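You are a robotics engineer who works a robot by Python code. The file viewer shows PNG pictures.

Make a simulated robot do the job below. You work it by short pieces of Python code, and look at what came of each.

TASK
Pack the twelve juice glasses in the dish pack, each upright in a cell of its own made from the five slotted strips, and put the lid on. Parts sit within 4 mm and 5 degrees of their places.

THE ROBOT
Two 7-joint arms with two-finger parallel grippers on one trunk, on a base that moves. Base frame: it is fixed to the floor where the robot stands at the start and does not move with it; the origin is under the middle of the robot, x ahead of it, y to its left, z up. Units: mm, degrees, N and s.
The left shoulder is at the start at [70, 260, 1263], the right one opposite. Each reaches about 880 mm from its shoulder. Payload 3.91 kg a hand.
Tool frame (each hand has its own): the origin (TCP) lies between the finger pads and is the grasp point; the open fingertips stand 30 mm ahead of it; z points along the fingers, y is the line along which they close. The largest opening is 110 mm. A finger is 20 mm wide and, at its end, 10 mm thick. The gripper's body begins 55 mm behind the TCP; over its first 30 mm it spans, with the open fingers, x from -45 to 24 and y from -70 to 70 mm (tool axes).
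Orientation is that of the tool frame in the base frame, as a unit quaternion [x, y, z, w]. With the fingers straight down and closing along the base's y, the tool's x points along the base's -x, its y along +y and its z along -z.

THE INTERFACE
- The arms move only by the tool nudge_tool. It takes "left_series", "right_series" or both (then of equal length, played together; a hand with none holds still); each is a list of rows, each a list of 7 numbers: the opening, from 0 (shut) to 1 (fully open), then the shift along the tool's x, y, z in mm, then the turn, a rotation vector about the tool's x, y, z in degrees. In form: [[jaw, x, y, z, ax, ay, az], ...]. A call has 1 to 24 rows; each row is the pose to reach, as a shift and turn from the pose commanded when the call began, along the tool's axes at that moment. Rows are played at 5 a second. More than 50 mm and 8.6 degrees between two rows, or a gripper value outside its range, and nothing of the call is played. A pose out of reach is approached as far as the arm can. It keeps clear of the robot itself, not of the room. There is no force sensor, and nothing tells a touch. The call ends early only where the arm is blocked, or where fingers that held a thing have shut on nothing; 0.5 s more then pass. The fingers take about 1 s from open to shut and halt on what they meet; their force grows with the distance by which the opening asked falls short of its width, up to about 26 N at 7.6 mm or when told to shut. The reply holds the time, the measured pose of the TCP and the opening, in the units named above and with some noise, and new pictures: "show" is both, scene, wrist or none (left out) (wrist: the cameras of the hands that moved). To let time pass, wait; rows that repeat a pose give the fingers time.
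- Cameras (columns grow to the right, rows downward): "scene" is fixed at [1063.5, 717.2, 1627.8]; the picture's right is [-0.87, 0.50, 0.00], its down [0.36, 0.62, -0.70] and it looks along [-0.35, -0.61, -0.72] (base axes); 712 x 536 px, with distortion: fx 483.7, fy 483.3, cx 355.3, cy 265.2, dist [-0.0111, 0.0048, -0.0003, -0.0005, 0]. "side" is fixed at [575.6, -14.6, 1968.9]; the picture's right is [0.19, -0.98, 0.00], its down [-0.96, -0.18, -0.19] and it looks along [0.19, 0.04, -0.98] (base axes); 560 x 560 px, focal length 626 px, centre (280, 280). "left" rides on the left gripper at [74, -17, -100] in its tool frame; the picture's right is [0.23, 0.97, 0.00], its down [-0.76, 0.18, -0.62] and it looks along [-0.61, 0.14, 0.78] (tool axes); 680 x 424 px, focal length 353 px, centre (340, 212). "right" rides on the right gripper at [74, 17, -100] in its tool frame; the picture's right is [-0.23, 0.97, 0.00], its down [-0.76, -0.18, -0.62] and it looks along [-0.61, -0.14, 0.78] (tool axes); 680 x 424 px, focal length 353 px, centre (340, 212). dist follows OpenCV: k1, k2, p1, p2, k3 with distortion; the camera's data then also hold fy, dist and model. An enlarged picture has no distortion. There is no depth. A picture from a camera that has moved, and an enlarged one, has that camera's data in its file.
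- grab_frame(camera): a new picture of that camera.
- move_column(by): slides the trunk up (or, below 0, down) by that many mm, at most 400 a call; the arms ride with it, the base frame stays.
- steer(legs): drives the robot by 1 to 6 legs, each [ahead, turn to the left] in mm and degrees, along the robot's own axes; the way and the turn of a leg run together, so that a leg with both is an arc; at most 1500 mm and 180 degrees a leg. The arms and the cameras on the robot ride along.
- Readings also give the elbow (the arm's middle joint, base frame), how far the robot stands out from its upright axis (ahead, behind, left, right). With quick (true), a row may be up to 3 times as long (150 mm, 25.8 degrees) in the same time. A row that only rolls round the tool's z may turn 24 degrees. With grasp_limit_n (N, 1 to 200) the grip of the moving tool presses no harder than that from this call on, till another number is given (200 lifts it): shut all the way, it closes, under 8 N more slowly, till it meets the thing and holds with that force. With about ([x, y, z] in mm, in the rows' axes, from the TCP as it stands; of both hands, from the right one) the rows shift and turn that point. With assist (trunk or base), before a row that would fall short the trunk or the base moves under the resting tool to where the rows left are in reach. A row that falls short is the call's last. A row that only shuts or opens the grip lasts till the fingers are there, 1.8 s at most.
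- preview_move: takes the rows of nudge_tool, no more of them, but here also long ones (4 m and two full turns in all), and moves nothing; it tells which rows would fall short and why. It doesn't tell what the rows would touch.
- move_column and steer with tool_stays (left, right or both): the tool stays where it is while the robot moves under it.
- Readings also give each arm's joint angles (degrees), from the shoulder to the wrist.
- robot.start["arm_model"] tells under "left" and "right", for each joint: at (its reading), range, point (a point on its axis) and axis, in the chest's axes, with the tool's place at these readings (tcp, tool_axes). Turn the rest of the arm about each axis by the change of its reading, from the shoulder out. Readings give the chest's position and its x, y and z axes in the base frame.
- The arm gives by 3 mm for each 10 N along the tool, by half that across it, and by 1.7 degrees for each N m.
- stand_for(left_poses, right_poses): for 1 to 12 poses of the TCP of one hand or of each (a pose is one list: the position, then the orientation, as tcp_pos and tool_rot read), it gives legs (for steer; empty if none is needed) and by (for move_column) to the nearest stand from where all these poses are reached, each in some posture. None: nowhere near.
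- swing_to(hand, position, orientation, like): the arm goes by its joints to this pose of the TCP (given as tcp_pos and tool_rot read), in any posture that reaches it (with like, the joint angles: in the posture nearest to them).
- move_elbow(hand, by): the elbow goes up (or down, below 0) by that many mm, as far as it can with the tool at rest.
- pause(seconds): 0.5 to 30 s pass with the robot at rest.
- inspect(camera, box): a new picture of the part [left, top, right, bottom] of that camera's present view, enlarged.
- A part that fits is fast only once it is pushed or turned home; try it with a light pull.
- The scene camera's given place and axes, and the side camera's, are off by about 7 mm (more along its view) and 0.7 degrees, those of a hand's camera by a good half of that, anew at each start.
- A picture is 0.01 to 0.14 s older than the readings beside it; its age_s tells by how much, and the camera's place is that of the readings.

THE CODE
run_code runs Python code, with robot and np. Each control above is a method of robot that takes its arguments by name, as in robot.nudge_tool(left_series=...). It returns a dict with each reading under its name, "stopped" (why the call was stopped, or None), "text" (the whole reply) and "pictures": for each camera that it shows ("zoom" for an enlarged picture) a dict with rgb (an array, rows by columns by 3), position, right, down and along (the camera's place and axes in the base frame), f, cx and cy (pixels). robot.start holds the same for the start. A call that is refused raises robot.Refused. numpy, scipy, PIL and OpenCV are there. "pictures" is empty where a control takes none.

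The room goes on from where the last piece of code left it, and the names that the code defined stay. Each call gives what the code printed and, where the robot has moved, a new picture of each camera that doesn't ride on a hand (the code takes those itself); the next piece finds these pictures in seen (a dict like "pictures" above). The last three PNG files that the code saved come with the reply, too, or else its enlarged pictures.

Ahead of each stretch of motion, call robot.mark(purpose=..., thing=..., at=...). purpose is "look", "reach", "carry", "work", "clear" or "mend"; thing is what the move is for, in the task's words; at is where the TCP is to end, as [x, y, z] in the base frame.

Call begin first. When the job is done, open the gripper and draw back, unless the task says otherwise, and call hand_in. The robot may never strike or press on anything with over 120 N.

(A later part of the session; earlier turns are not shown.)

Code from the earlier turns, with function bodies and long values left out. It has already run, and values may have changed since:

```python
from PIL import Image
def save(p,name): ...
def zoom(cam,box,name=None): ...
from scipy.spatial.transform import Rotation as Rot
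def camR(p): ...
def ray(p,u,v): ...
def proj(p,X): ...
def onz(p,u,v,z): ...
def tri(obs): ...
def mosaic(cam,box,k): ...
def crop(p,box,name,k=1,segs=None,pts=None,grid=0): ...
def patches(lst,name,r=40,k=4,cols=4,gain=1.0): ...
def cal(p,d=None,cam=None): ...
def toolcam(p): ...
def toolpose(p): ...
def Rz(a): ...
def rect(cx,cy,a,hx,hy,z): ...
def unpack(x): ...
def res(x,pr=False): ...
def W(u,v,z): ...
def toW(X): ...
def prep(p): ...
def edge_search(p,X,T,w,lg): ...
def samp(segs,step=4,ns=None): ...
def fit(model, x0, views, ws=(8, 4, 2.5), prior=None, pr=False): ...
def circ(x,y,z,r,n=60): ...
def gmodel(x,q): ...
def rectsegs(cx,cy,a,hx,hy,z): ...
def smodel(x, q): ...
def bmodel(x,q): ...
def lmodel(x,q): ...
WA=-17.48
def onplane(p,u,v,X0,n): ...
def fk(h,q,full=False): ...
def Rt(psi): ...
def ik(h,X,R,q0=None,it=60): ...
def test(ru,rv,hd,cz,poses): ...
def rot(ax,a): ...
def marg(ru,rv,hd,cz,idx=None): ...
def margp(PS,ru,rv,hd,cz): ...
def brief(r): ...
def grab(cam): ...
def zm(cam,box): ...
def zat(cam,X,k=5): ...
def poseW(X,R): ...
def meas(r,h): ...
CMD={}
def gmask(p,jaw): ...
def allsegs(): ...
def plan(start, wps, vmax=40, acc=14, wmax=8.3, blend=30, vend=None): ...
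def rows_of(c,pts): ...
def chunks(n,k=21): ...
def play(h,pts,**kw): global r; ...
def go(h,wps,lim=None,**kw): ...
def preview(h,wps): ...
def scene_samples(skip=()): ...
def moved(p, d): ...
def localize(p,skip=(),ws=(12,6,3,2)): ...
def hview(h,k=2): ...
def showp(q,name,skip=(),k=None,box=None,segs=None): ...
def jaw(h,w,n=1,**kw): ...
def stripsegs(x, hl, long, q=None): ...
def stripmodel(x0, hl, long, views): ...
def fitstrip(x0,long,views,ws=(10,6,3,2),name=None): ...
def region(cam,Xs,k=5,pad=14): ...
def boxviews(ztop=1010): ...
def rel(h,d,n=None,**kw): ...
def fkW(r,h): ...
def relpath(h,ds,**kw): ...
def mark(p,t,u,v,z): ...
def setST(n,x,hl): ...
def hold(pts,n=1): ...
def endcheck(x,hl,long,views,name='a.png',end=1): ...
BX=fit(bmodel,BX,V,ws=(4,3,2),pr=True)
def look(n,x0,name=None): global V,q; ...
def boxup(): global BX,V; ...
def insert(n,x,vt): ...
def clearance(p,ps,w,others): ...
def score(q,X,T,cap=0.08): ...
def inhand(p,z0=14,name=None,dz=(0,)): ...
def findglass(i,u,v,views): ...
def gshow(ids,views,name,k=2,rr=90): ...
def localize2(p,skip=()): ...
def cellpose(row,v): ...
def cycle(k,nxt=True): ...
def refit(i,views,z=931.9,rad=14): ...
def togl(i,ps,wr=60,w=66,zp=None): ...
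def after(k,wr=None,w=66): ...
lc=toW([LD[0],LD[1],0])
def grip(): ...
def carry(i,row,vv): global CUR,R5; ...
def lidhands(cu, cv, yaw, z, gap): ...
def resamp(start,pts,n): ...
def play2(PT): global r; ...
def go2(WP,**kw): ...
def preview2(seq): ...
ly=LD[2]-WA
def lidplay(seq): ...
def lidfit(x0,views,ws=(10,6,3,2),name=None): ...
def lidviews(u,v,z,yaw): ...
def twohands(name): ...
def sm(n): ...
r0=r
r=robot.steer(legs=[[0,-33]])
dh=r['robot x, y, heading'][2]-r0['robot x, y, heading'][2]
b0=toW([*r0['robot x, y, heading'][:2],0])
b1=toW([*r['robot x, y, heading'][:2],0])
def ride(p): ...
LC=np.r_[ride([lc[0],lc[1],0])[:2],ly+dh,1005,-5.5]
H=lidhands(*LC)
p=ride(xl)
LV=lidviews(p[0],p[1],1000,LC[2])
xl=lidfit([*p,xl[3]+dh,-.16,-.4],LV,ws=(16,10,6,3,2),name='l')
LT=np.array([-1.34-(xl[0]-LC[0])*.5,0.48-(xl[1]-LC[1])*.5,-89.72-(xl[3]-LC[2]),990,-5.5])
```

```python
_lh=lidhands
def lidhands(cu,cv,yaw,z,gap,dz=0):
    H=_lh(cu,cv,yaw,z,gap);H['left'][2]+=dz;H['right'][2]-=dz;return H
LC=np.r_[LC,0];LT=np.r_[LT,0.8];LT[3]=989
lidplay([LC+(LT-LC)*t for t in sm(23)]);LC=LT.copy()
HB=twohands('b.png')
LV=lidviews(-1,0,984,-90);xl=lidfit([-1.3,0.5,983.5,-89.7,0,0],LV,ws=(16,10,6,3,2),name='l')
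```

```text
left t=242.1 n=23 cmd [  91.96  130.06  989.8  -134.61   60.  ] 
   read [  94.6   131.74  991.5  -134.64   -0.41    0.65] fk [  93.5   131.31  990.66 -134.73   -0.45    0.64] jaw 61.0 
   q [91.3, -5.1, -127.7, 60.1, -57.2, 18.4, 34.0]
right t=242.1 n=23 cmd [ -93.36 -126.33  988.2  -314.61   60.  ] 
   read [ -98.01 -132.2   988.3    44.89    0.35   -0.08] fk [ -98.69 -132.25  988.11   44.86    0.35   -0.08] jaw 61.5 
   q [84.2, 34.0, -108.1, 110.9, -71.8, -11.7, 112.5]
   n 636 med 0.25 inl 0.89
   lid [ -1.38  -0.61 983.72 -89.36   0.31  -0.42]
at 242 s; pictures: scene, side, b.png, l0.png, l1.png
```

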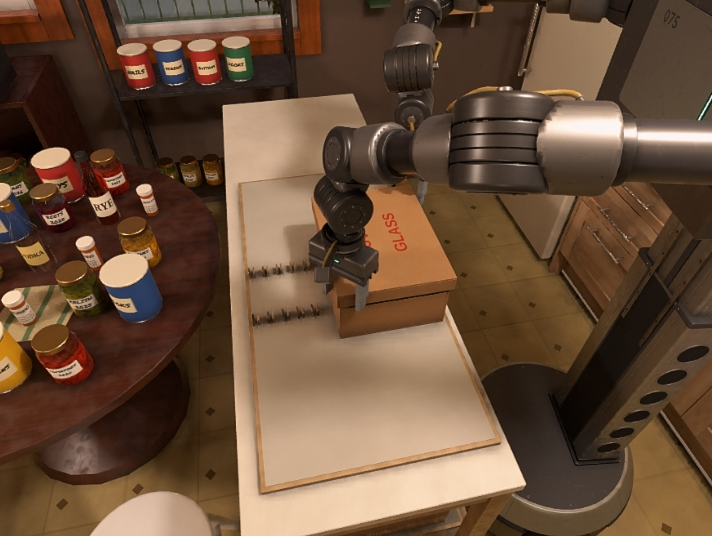

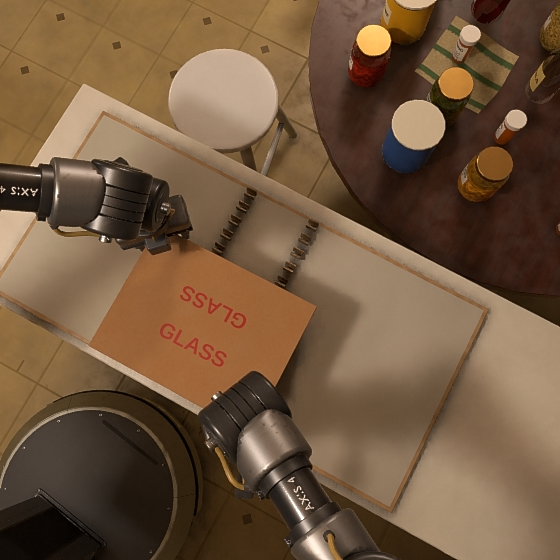

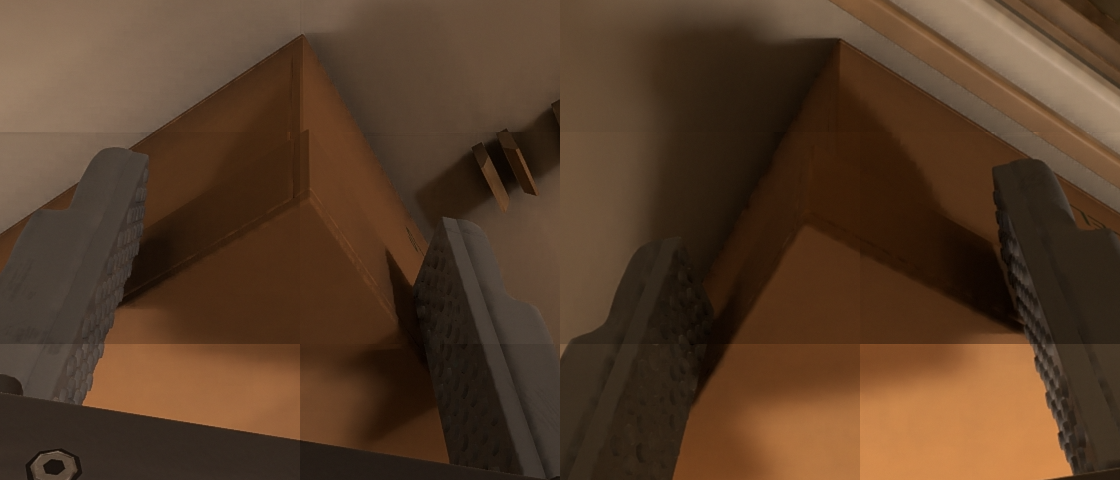

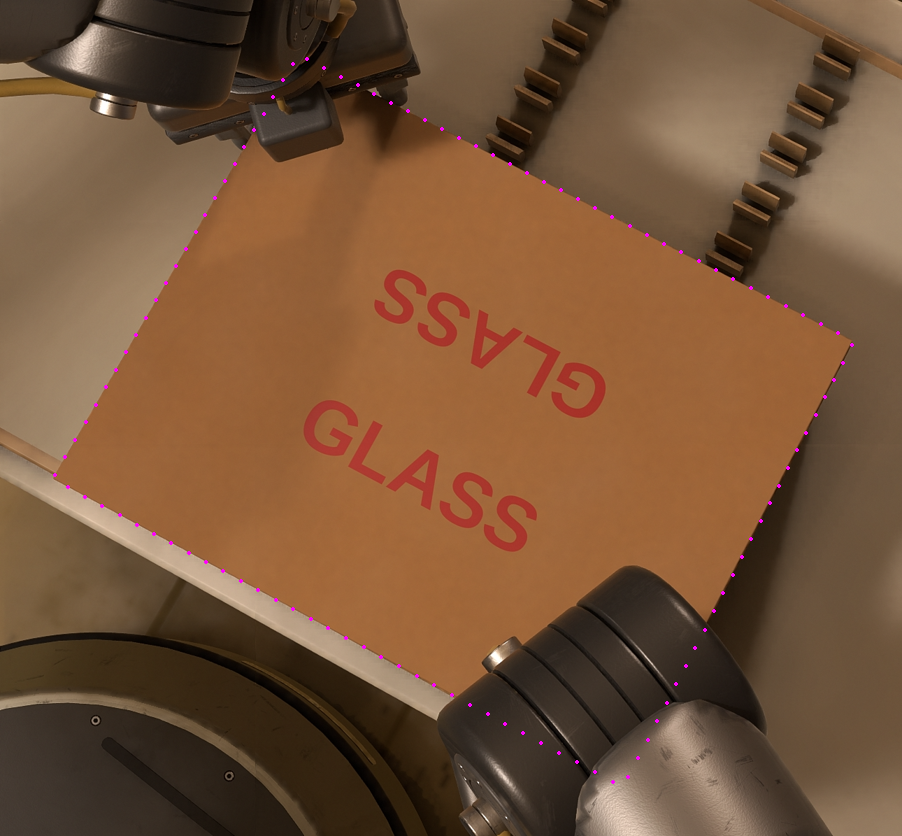

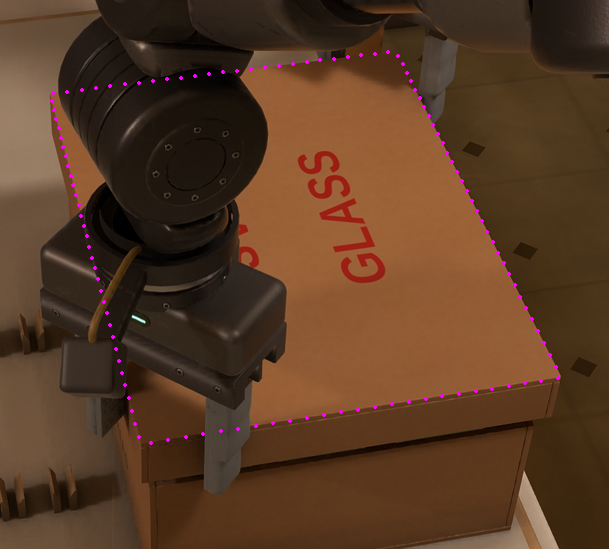

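```python
def lidmove(d,fr):
    global LC
    d=np.array(d,float);lidplay([LC+d*t for t in fr]);LC=LC+d
lidmove([0,1.0,-.33,-6.5,0,-1.3],[.4,.8,1])
LV=lidviews(-1,0,977,-90);xl=lidfit([-1.3,0.5,977.2,-89.7,0,0],LV,ws=(8,6,3,2),name='l')
```

```text
left t=243.2 n=3 cmd [  92.69  130.52  982.   -134.94   60.  ] 
   read [  96.01  130.93  981.4  -135.22   -0.16    0.63] fk [  96.17  131.21  983.64 -135.1    -0.22    0.58] jaw 61.0 
   q [89.8, -5.0, -125.8, 58.0, -59.0, 17.5, 31.3]
right t=243.2 n=3 cmd [ -94.1  -124.8   983.   -314.94   60.  ] 
   read [ -98.47 -131.4   983.8    44.44    0.71   -0.16] fk [ -99.6  -131.07  983.61   44.49    0.67   -0.21] jaw 61.2 
   q [83.9, 33.7, -108.2, 110.9, -71.9, -11.8, 113.2]
   n 626 med 0.25 inl 0.88
   lid [ -1.72   0.14 977.13 -89.89  -0.05   0.08]
at 243 s; pictures: scene, side, l0.png, l1.png
```

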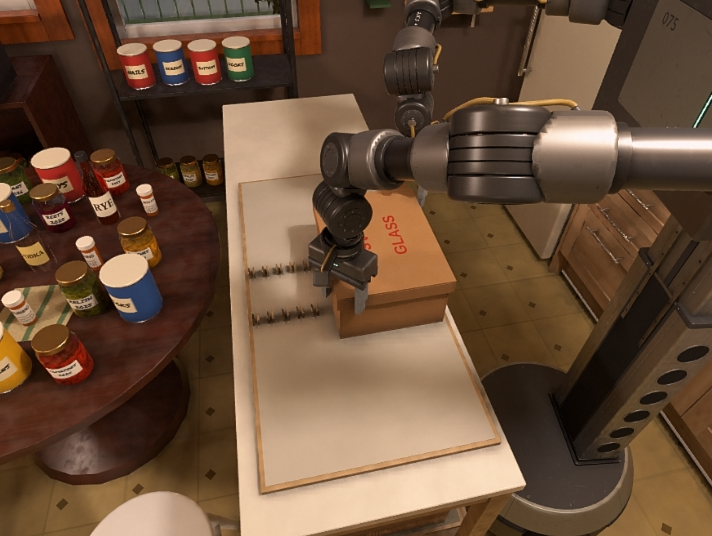

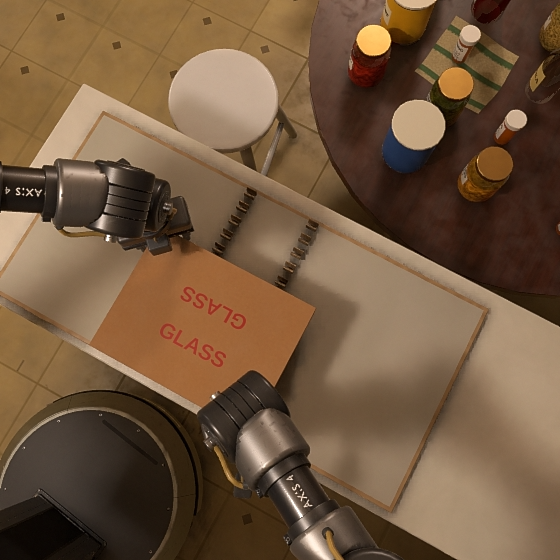

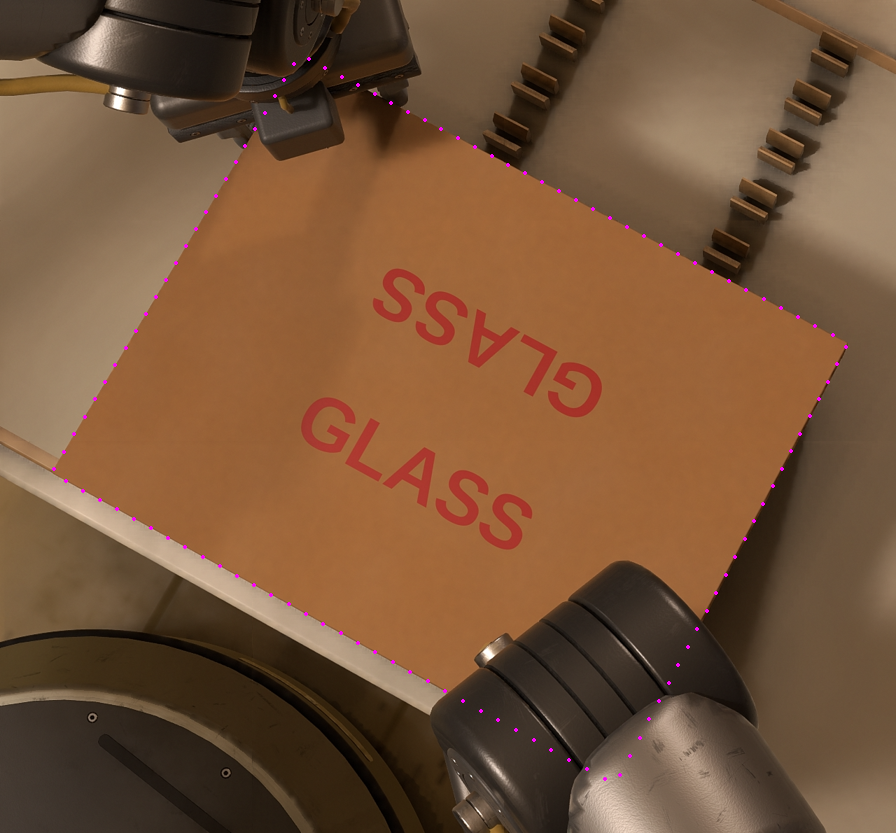

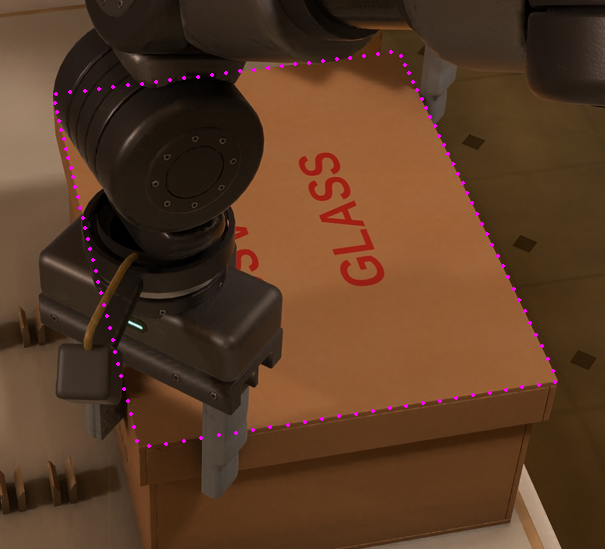

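```python
LC=LC+[.25,.25,.08,0,0,0]
lidmove([0,0,0,-11,0,0],[.15,.4,.7,1])
LV=lidviews(-1,0,966,-90);xl=lidfit([-1.3,0.5,966.2,-89.7,0,0],LV,ws=(8,6,3,2),name='l')
if xl[2]<967.8 and np.abs(xl[4:]).max()<.5:
    mark('work','lid',*lidhands(*LC)['right'][:2],950)
    lidmove([0,0,0,-(xl[2]-945.4+3),0,0],[.12,.3,.5,.68,.82,.92,1])
    LV=lidviews(-1,0,946,-90);xl=lidfit([-1.3,0.5,945.6,-89.7,0,0],LV,ws=(8,6,3,2),name='l')
HB=twohands('b.png')
```

```text
left t=244.4 n=4 cmd [  92.77  130.9   971.   -134.86   60.  ] 
   read [  95.19  130.88  972.3  -135.09   -0.25    0.69] fk [  94.59  130.63  973.44 -135.17   -0.17    0.62] jaw 61.0 
   q [88.6, -5.4, -126.2, 56.9, -58.5, 17.2, 30.9]
right t=244.4 n=4 cmd [ -93.67 -124.68  972.   -314.86   60.  ] 
   read [ -98.72 -131.27  971.7    44.41    0.35   -0.08] fk [ -99.1  -131.11  972.17   44.39    0.31   -0.22] jaw 61.2 
   q [82.5, 33.5, -108.5, 109.7, -70.9, -13.2, 112.2]
   n 617 med 0.39 inl 0.84
   lid [ -1.92   0.25 966.78 -89.8    0.19  -0.34]
left t=246.0 n=7 cmd [  92.77  130.9   946.62 -134.86   60.  ] 
   read [  94.86  132.24  950.5  -134.86   -0.25    0.69] fk [  94.21  131.89  950.47 -134.94   -0.19    0.62] jaw 61.3 
   q [85.8, -6.4, -127.5, 53.3, -57.2, 17.2, 29.7]
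right t=246.0 n=7 cmd [ -93.67 -124.68  947.62 -314.86   60.  ] 
   read [ -98.24 -130.49  949.5    44.44    0.14   -0.22] fk [ -99.17 -130.7   950.43   44.53    0.06   -0.22] jaw 61.5 
   q [79.9, 33.0, -109.0, 107.0, -69.0, -15.1, 109.7]
   n 626 med 0.21 inl 0.86
   lid [ -2.35   0.41 945.09 -89.75   0.08  -0.08]
at 246 s; pictures: scene, side, l0.png, l1.png, b.png
```

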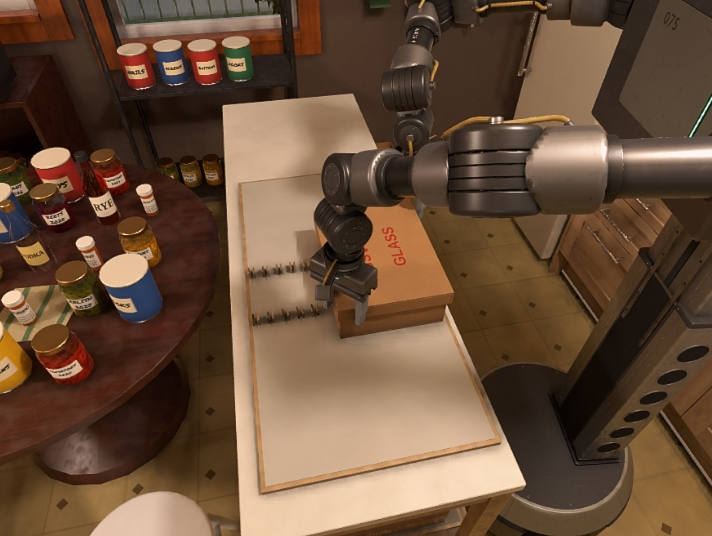

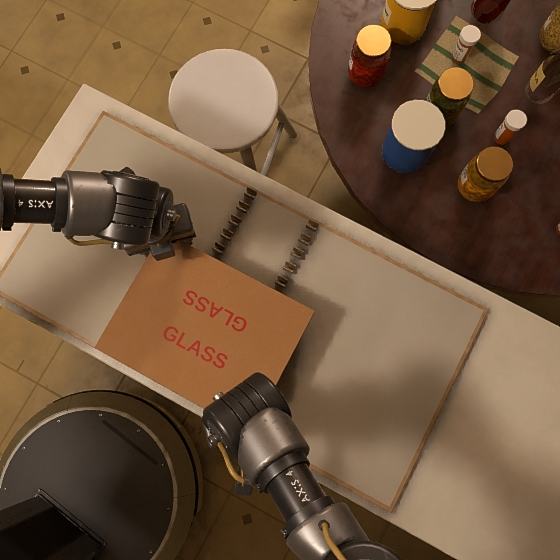

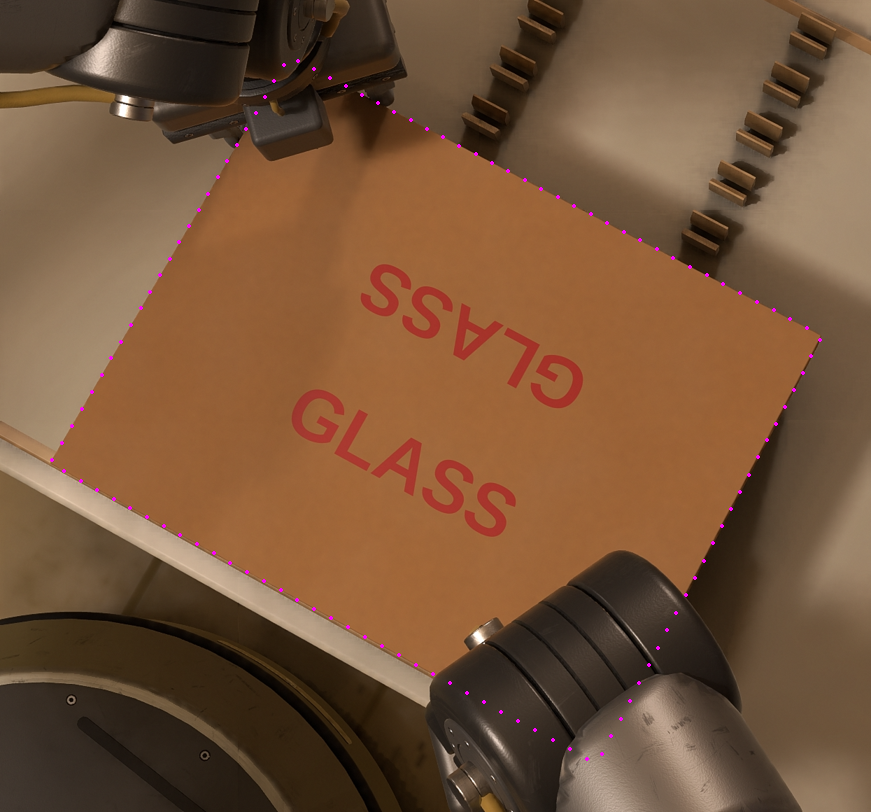

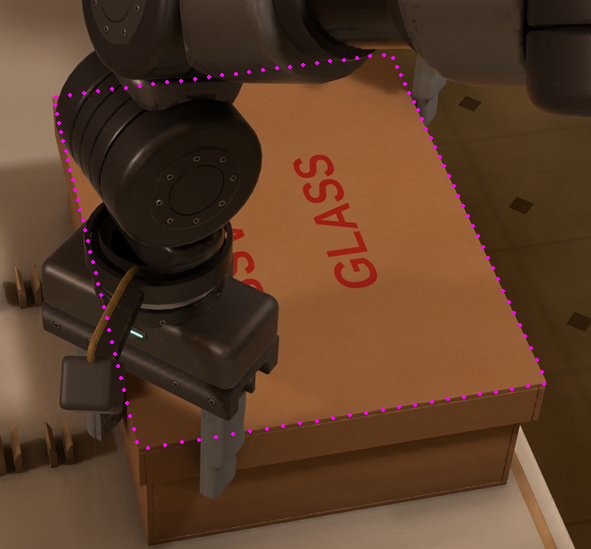

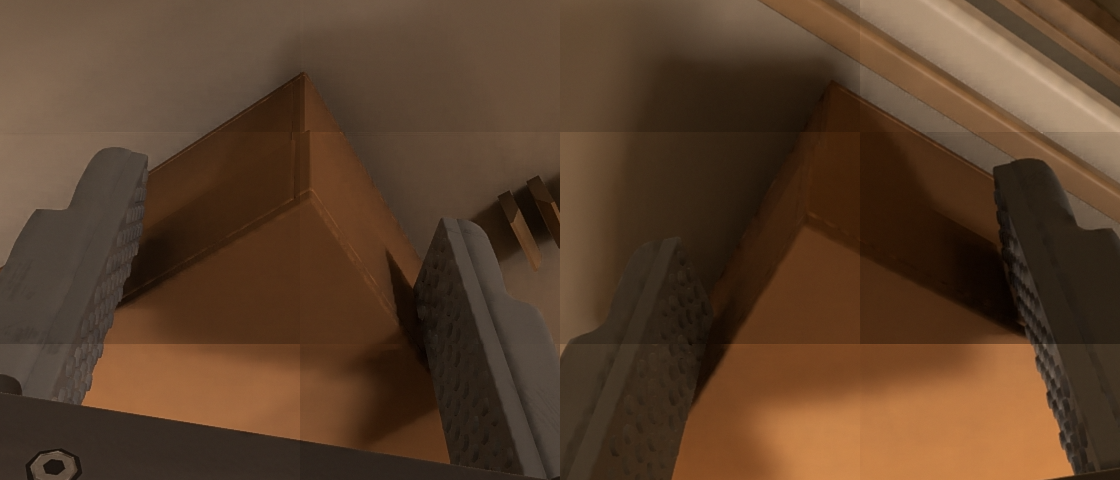

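```python
z=zat('scene',W(-80,146,930),6);q=cal(z)
cn=Rz(xl[3])@[-145.65,-111.58,0]+[xl[0],xl[1],0];c2=Rz(xl[3])@[-145.65,-85,0]+[xl[0],xl[1],0];uv=proj(q,W(cn[0],cn[1],930))[0]
q['rgb']=np.clip(q['rgb']*1.5,0,255)
crop(q,[uv[0]-110,uv[1]-60,uv[0]+30,uv[1]+70],'a.png',7,pts=[W(c[0],c[1],zz) for c in(cn,c2) for zz in(xl[2],941.8,xl[2]-31.2)])
```

```text
at 246 s; pictures: a.png
```

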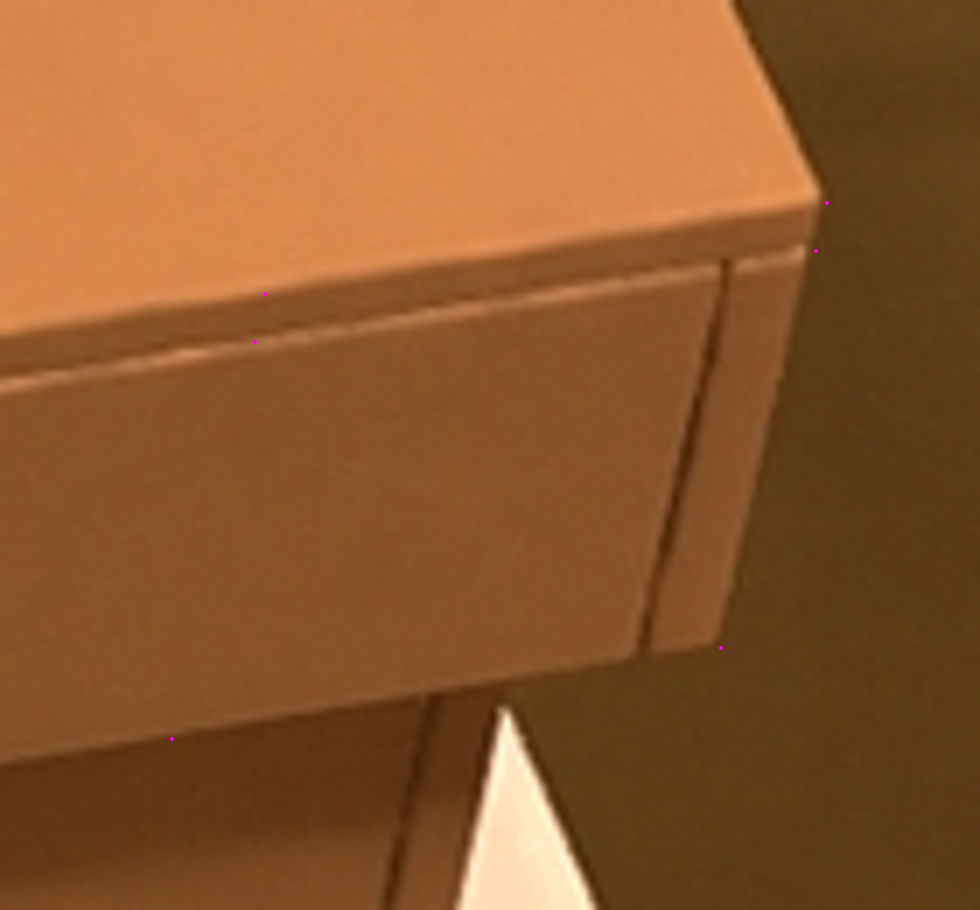

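```python
mark('clear','lid',-130,-190,1100)
Hs=[]
for dz,g,w in[(2,-3,60),(2.6,0,60),(2.6,4,75),(4,8,90)]:
    H=lidhands(*LC[:3],LC[3]+dz,g,LC[5])
    for h in H: H[h][4]=w
    Hs.append(H)
PT={}
for h,e in(('left',(30,240,1100)),('right',(-130,-190,1100))):
    c=Hs[-1][h];p=plan(c,[(c[0],c[1],1020,c[3],110),(*e,c[3],110)],blend=30);PT[h]=np.vstack([[H[h] for H in Hs],resamp(c,p,9)])
play2(PT)
LV=lidviews(-1,0,946,-90);xl=lidfit([-1.8,0.5,945.2,-89.7,0,0],LV,ws=(8,6,3,2),name='l')
z=zat('scene',W(0,0,900),3);crop(cal(z),[0,0,712,539],'b.png',1.5,pts=rect(BX[0],BX[1],BX[2],BX[3],BX[4],850.6))
```

```text
left t=249.1 n=13 cmd [  30.    240.   1100.   -134.86  110.  ] 
   read [  31.51  236.53 1099.4  -134.98    0.1    -0.06] fk [  31.84  237.75 1100.   -135.15   -0.01   -0.09] jaw 109.1 
   q [104.1, 18.1, -115.9, 99.9, -66.6, 9.6, 44.0]
right t=249.1 n=13 cmd [-130.   -190.   1100.   -314.86  110.  ] 
   read [-132.86 -192.66 1102.5    45.14   -0.1     0.06] fk [-132.43 -191.05 1101.16   45.19   -0.13    0.02] jaw 108.0 
   q [107.0, 44.8, -117.6, 126.7, -70.5, 0.5, 115.5]
   n 640 med 0.16 inl 0.94
   lid [ -2.55  -0.31 945.71 -90.09   0.05  -0.01]
at 249 s; pictures: scene, side, l0.png, l1.png, b.png
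```

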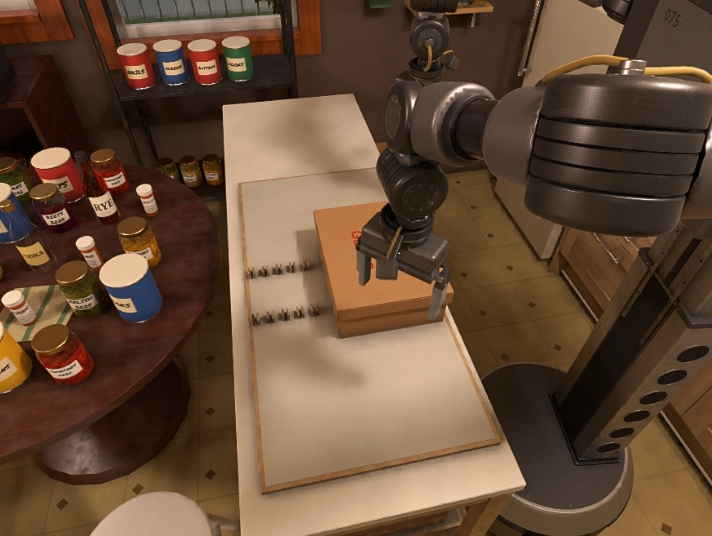

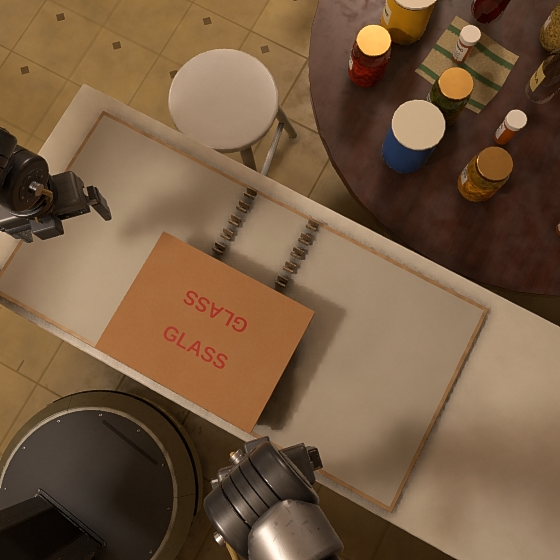

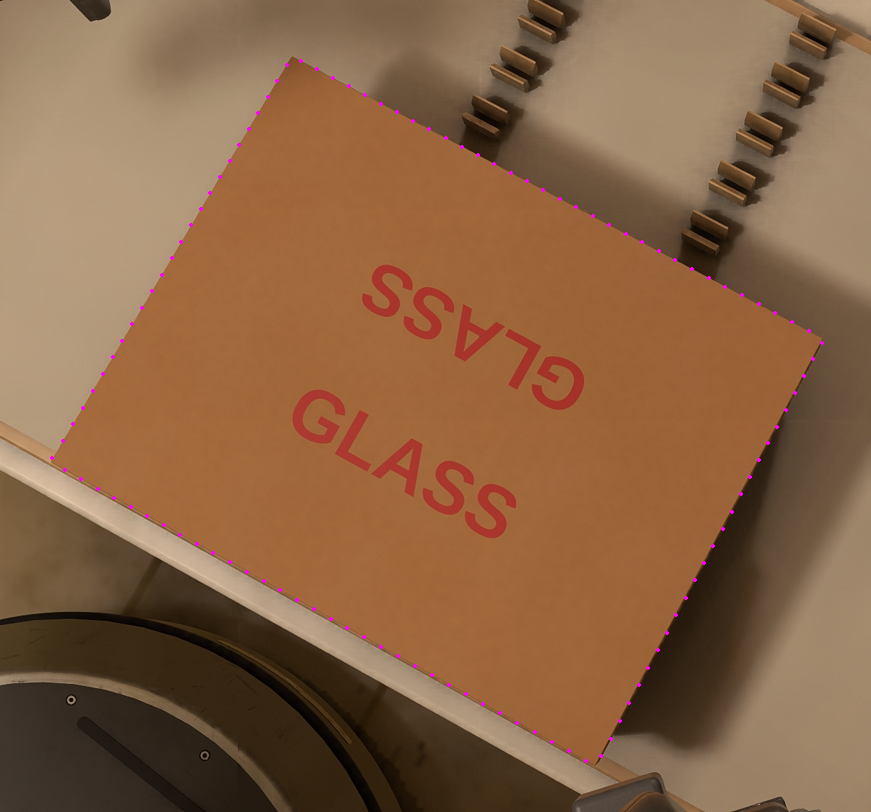

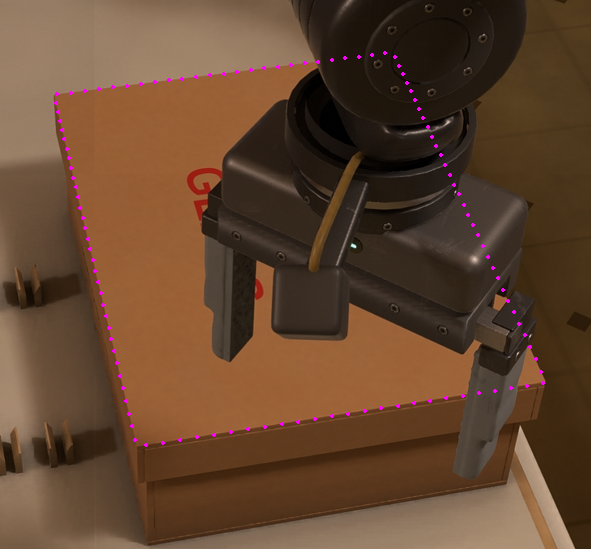

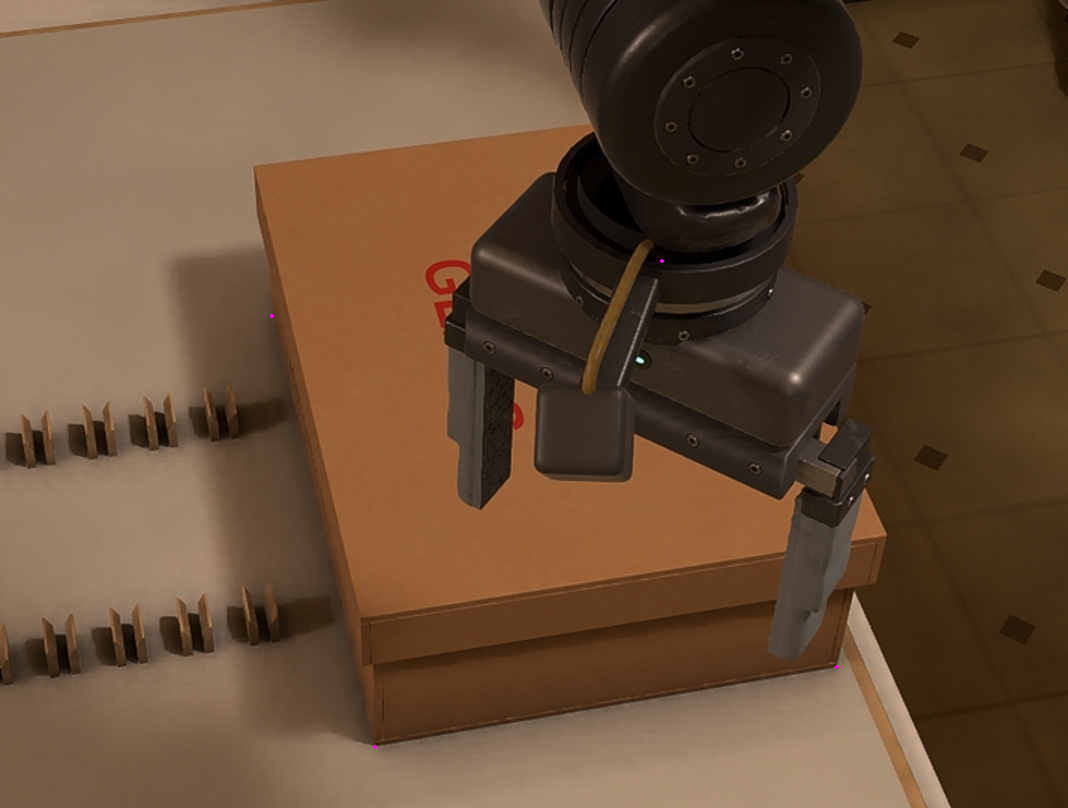

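Request:
hand_in()

```text
Handed in.
```

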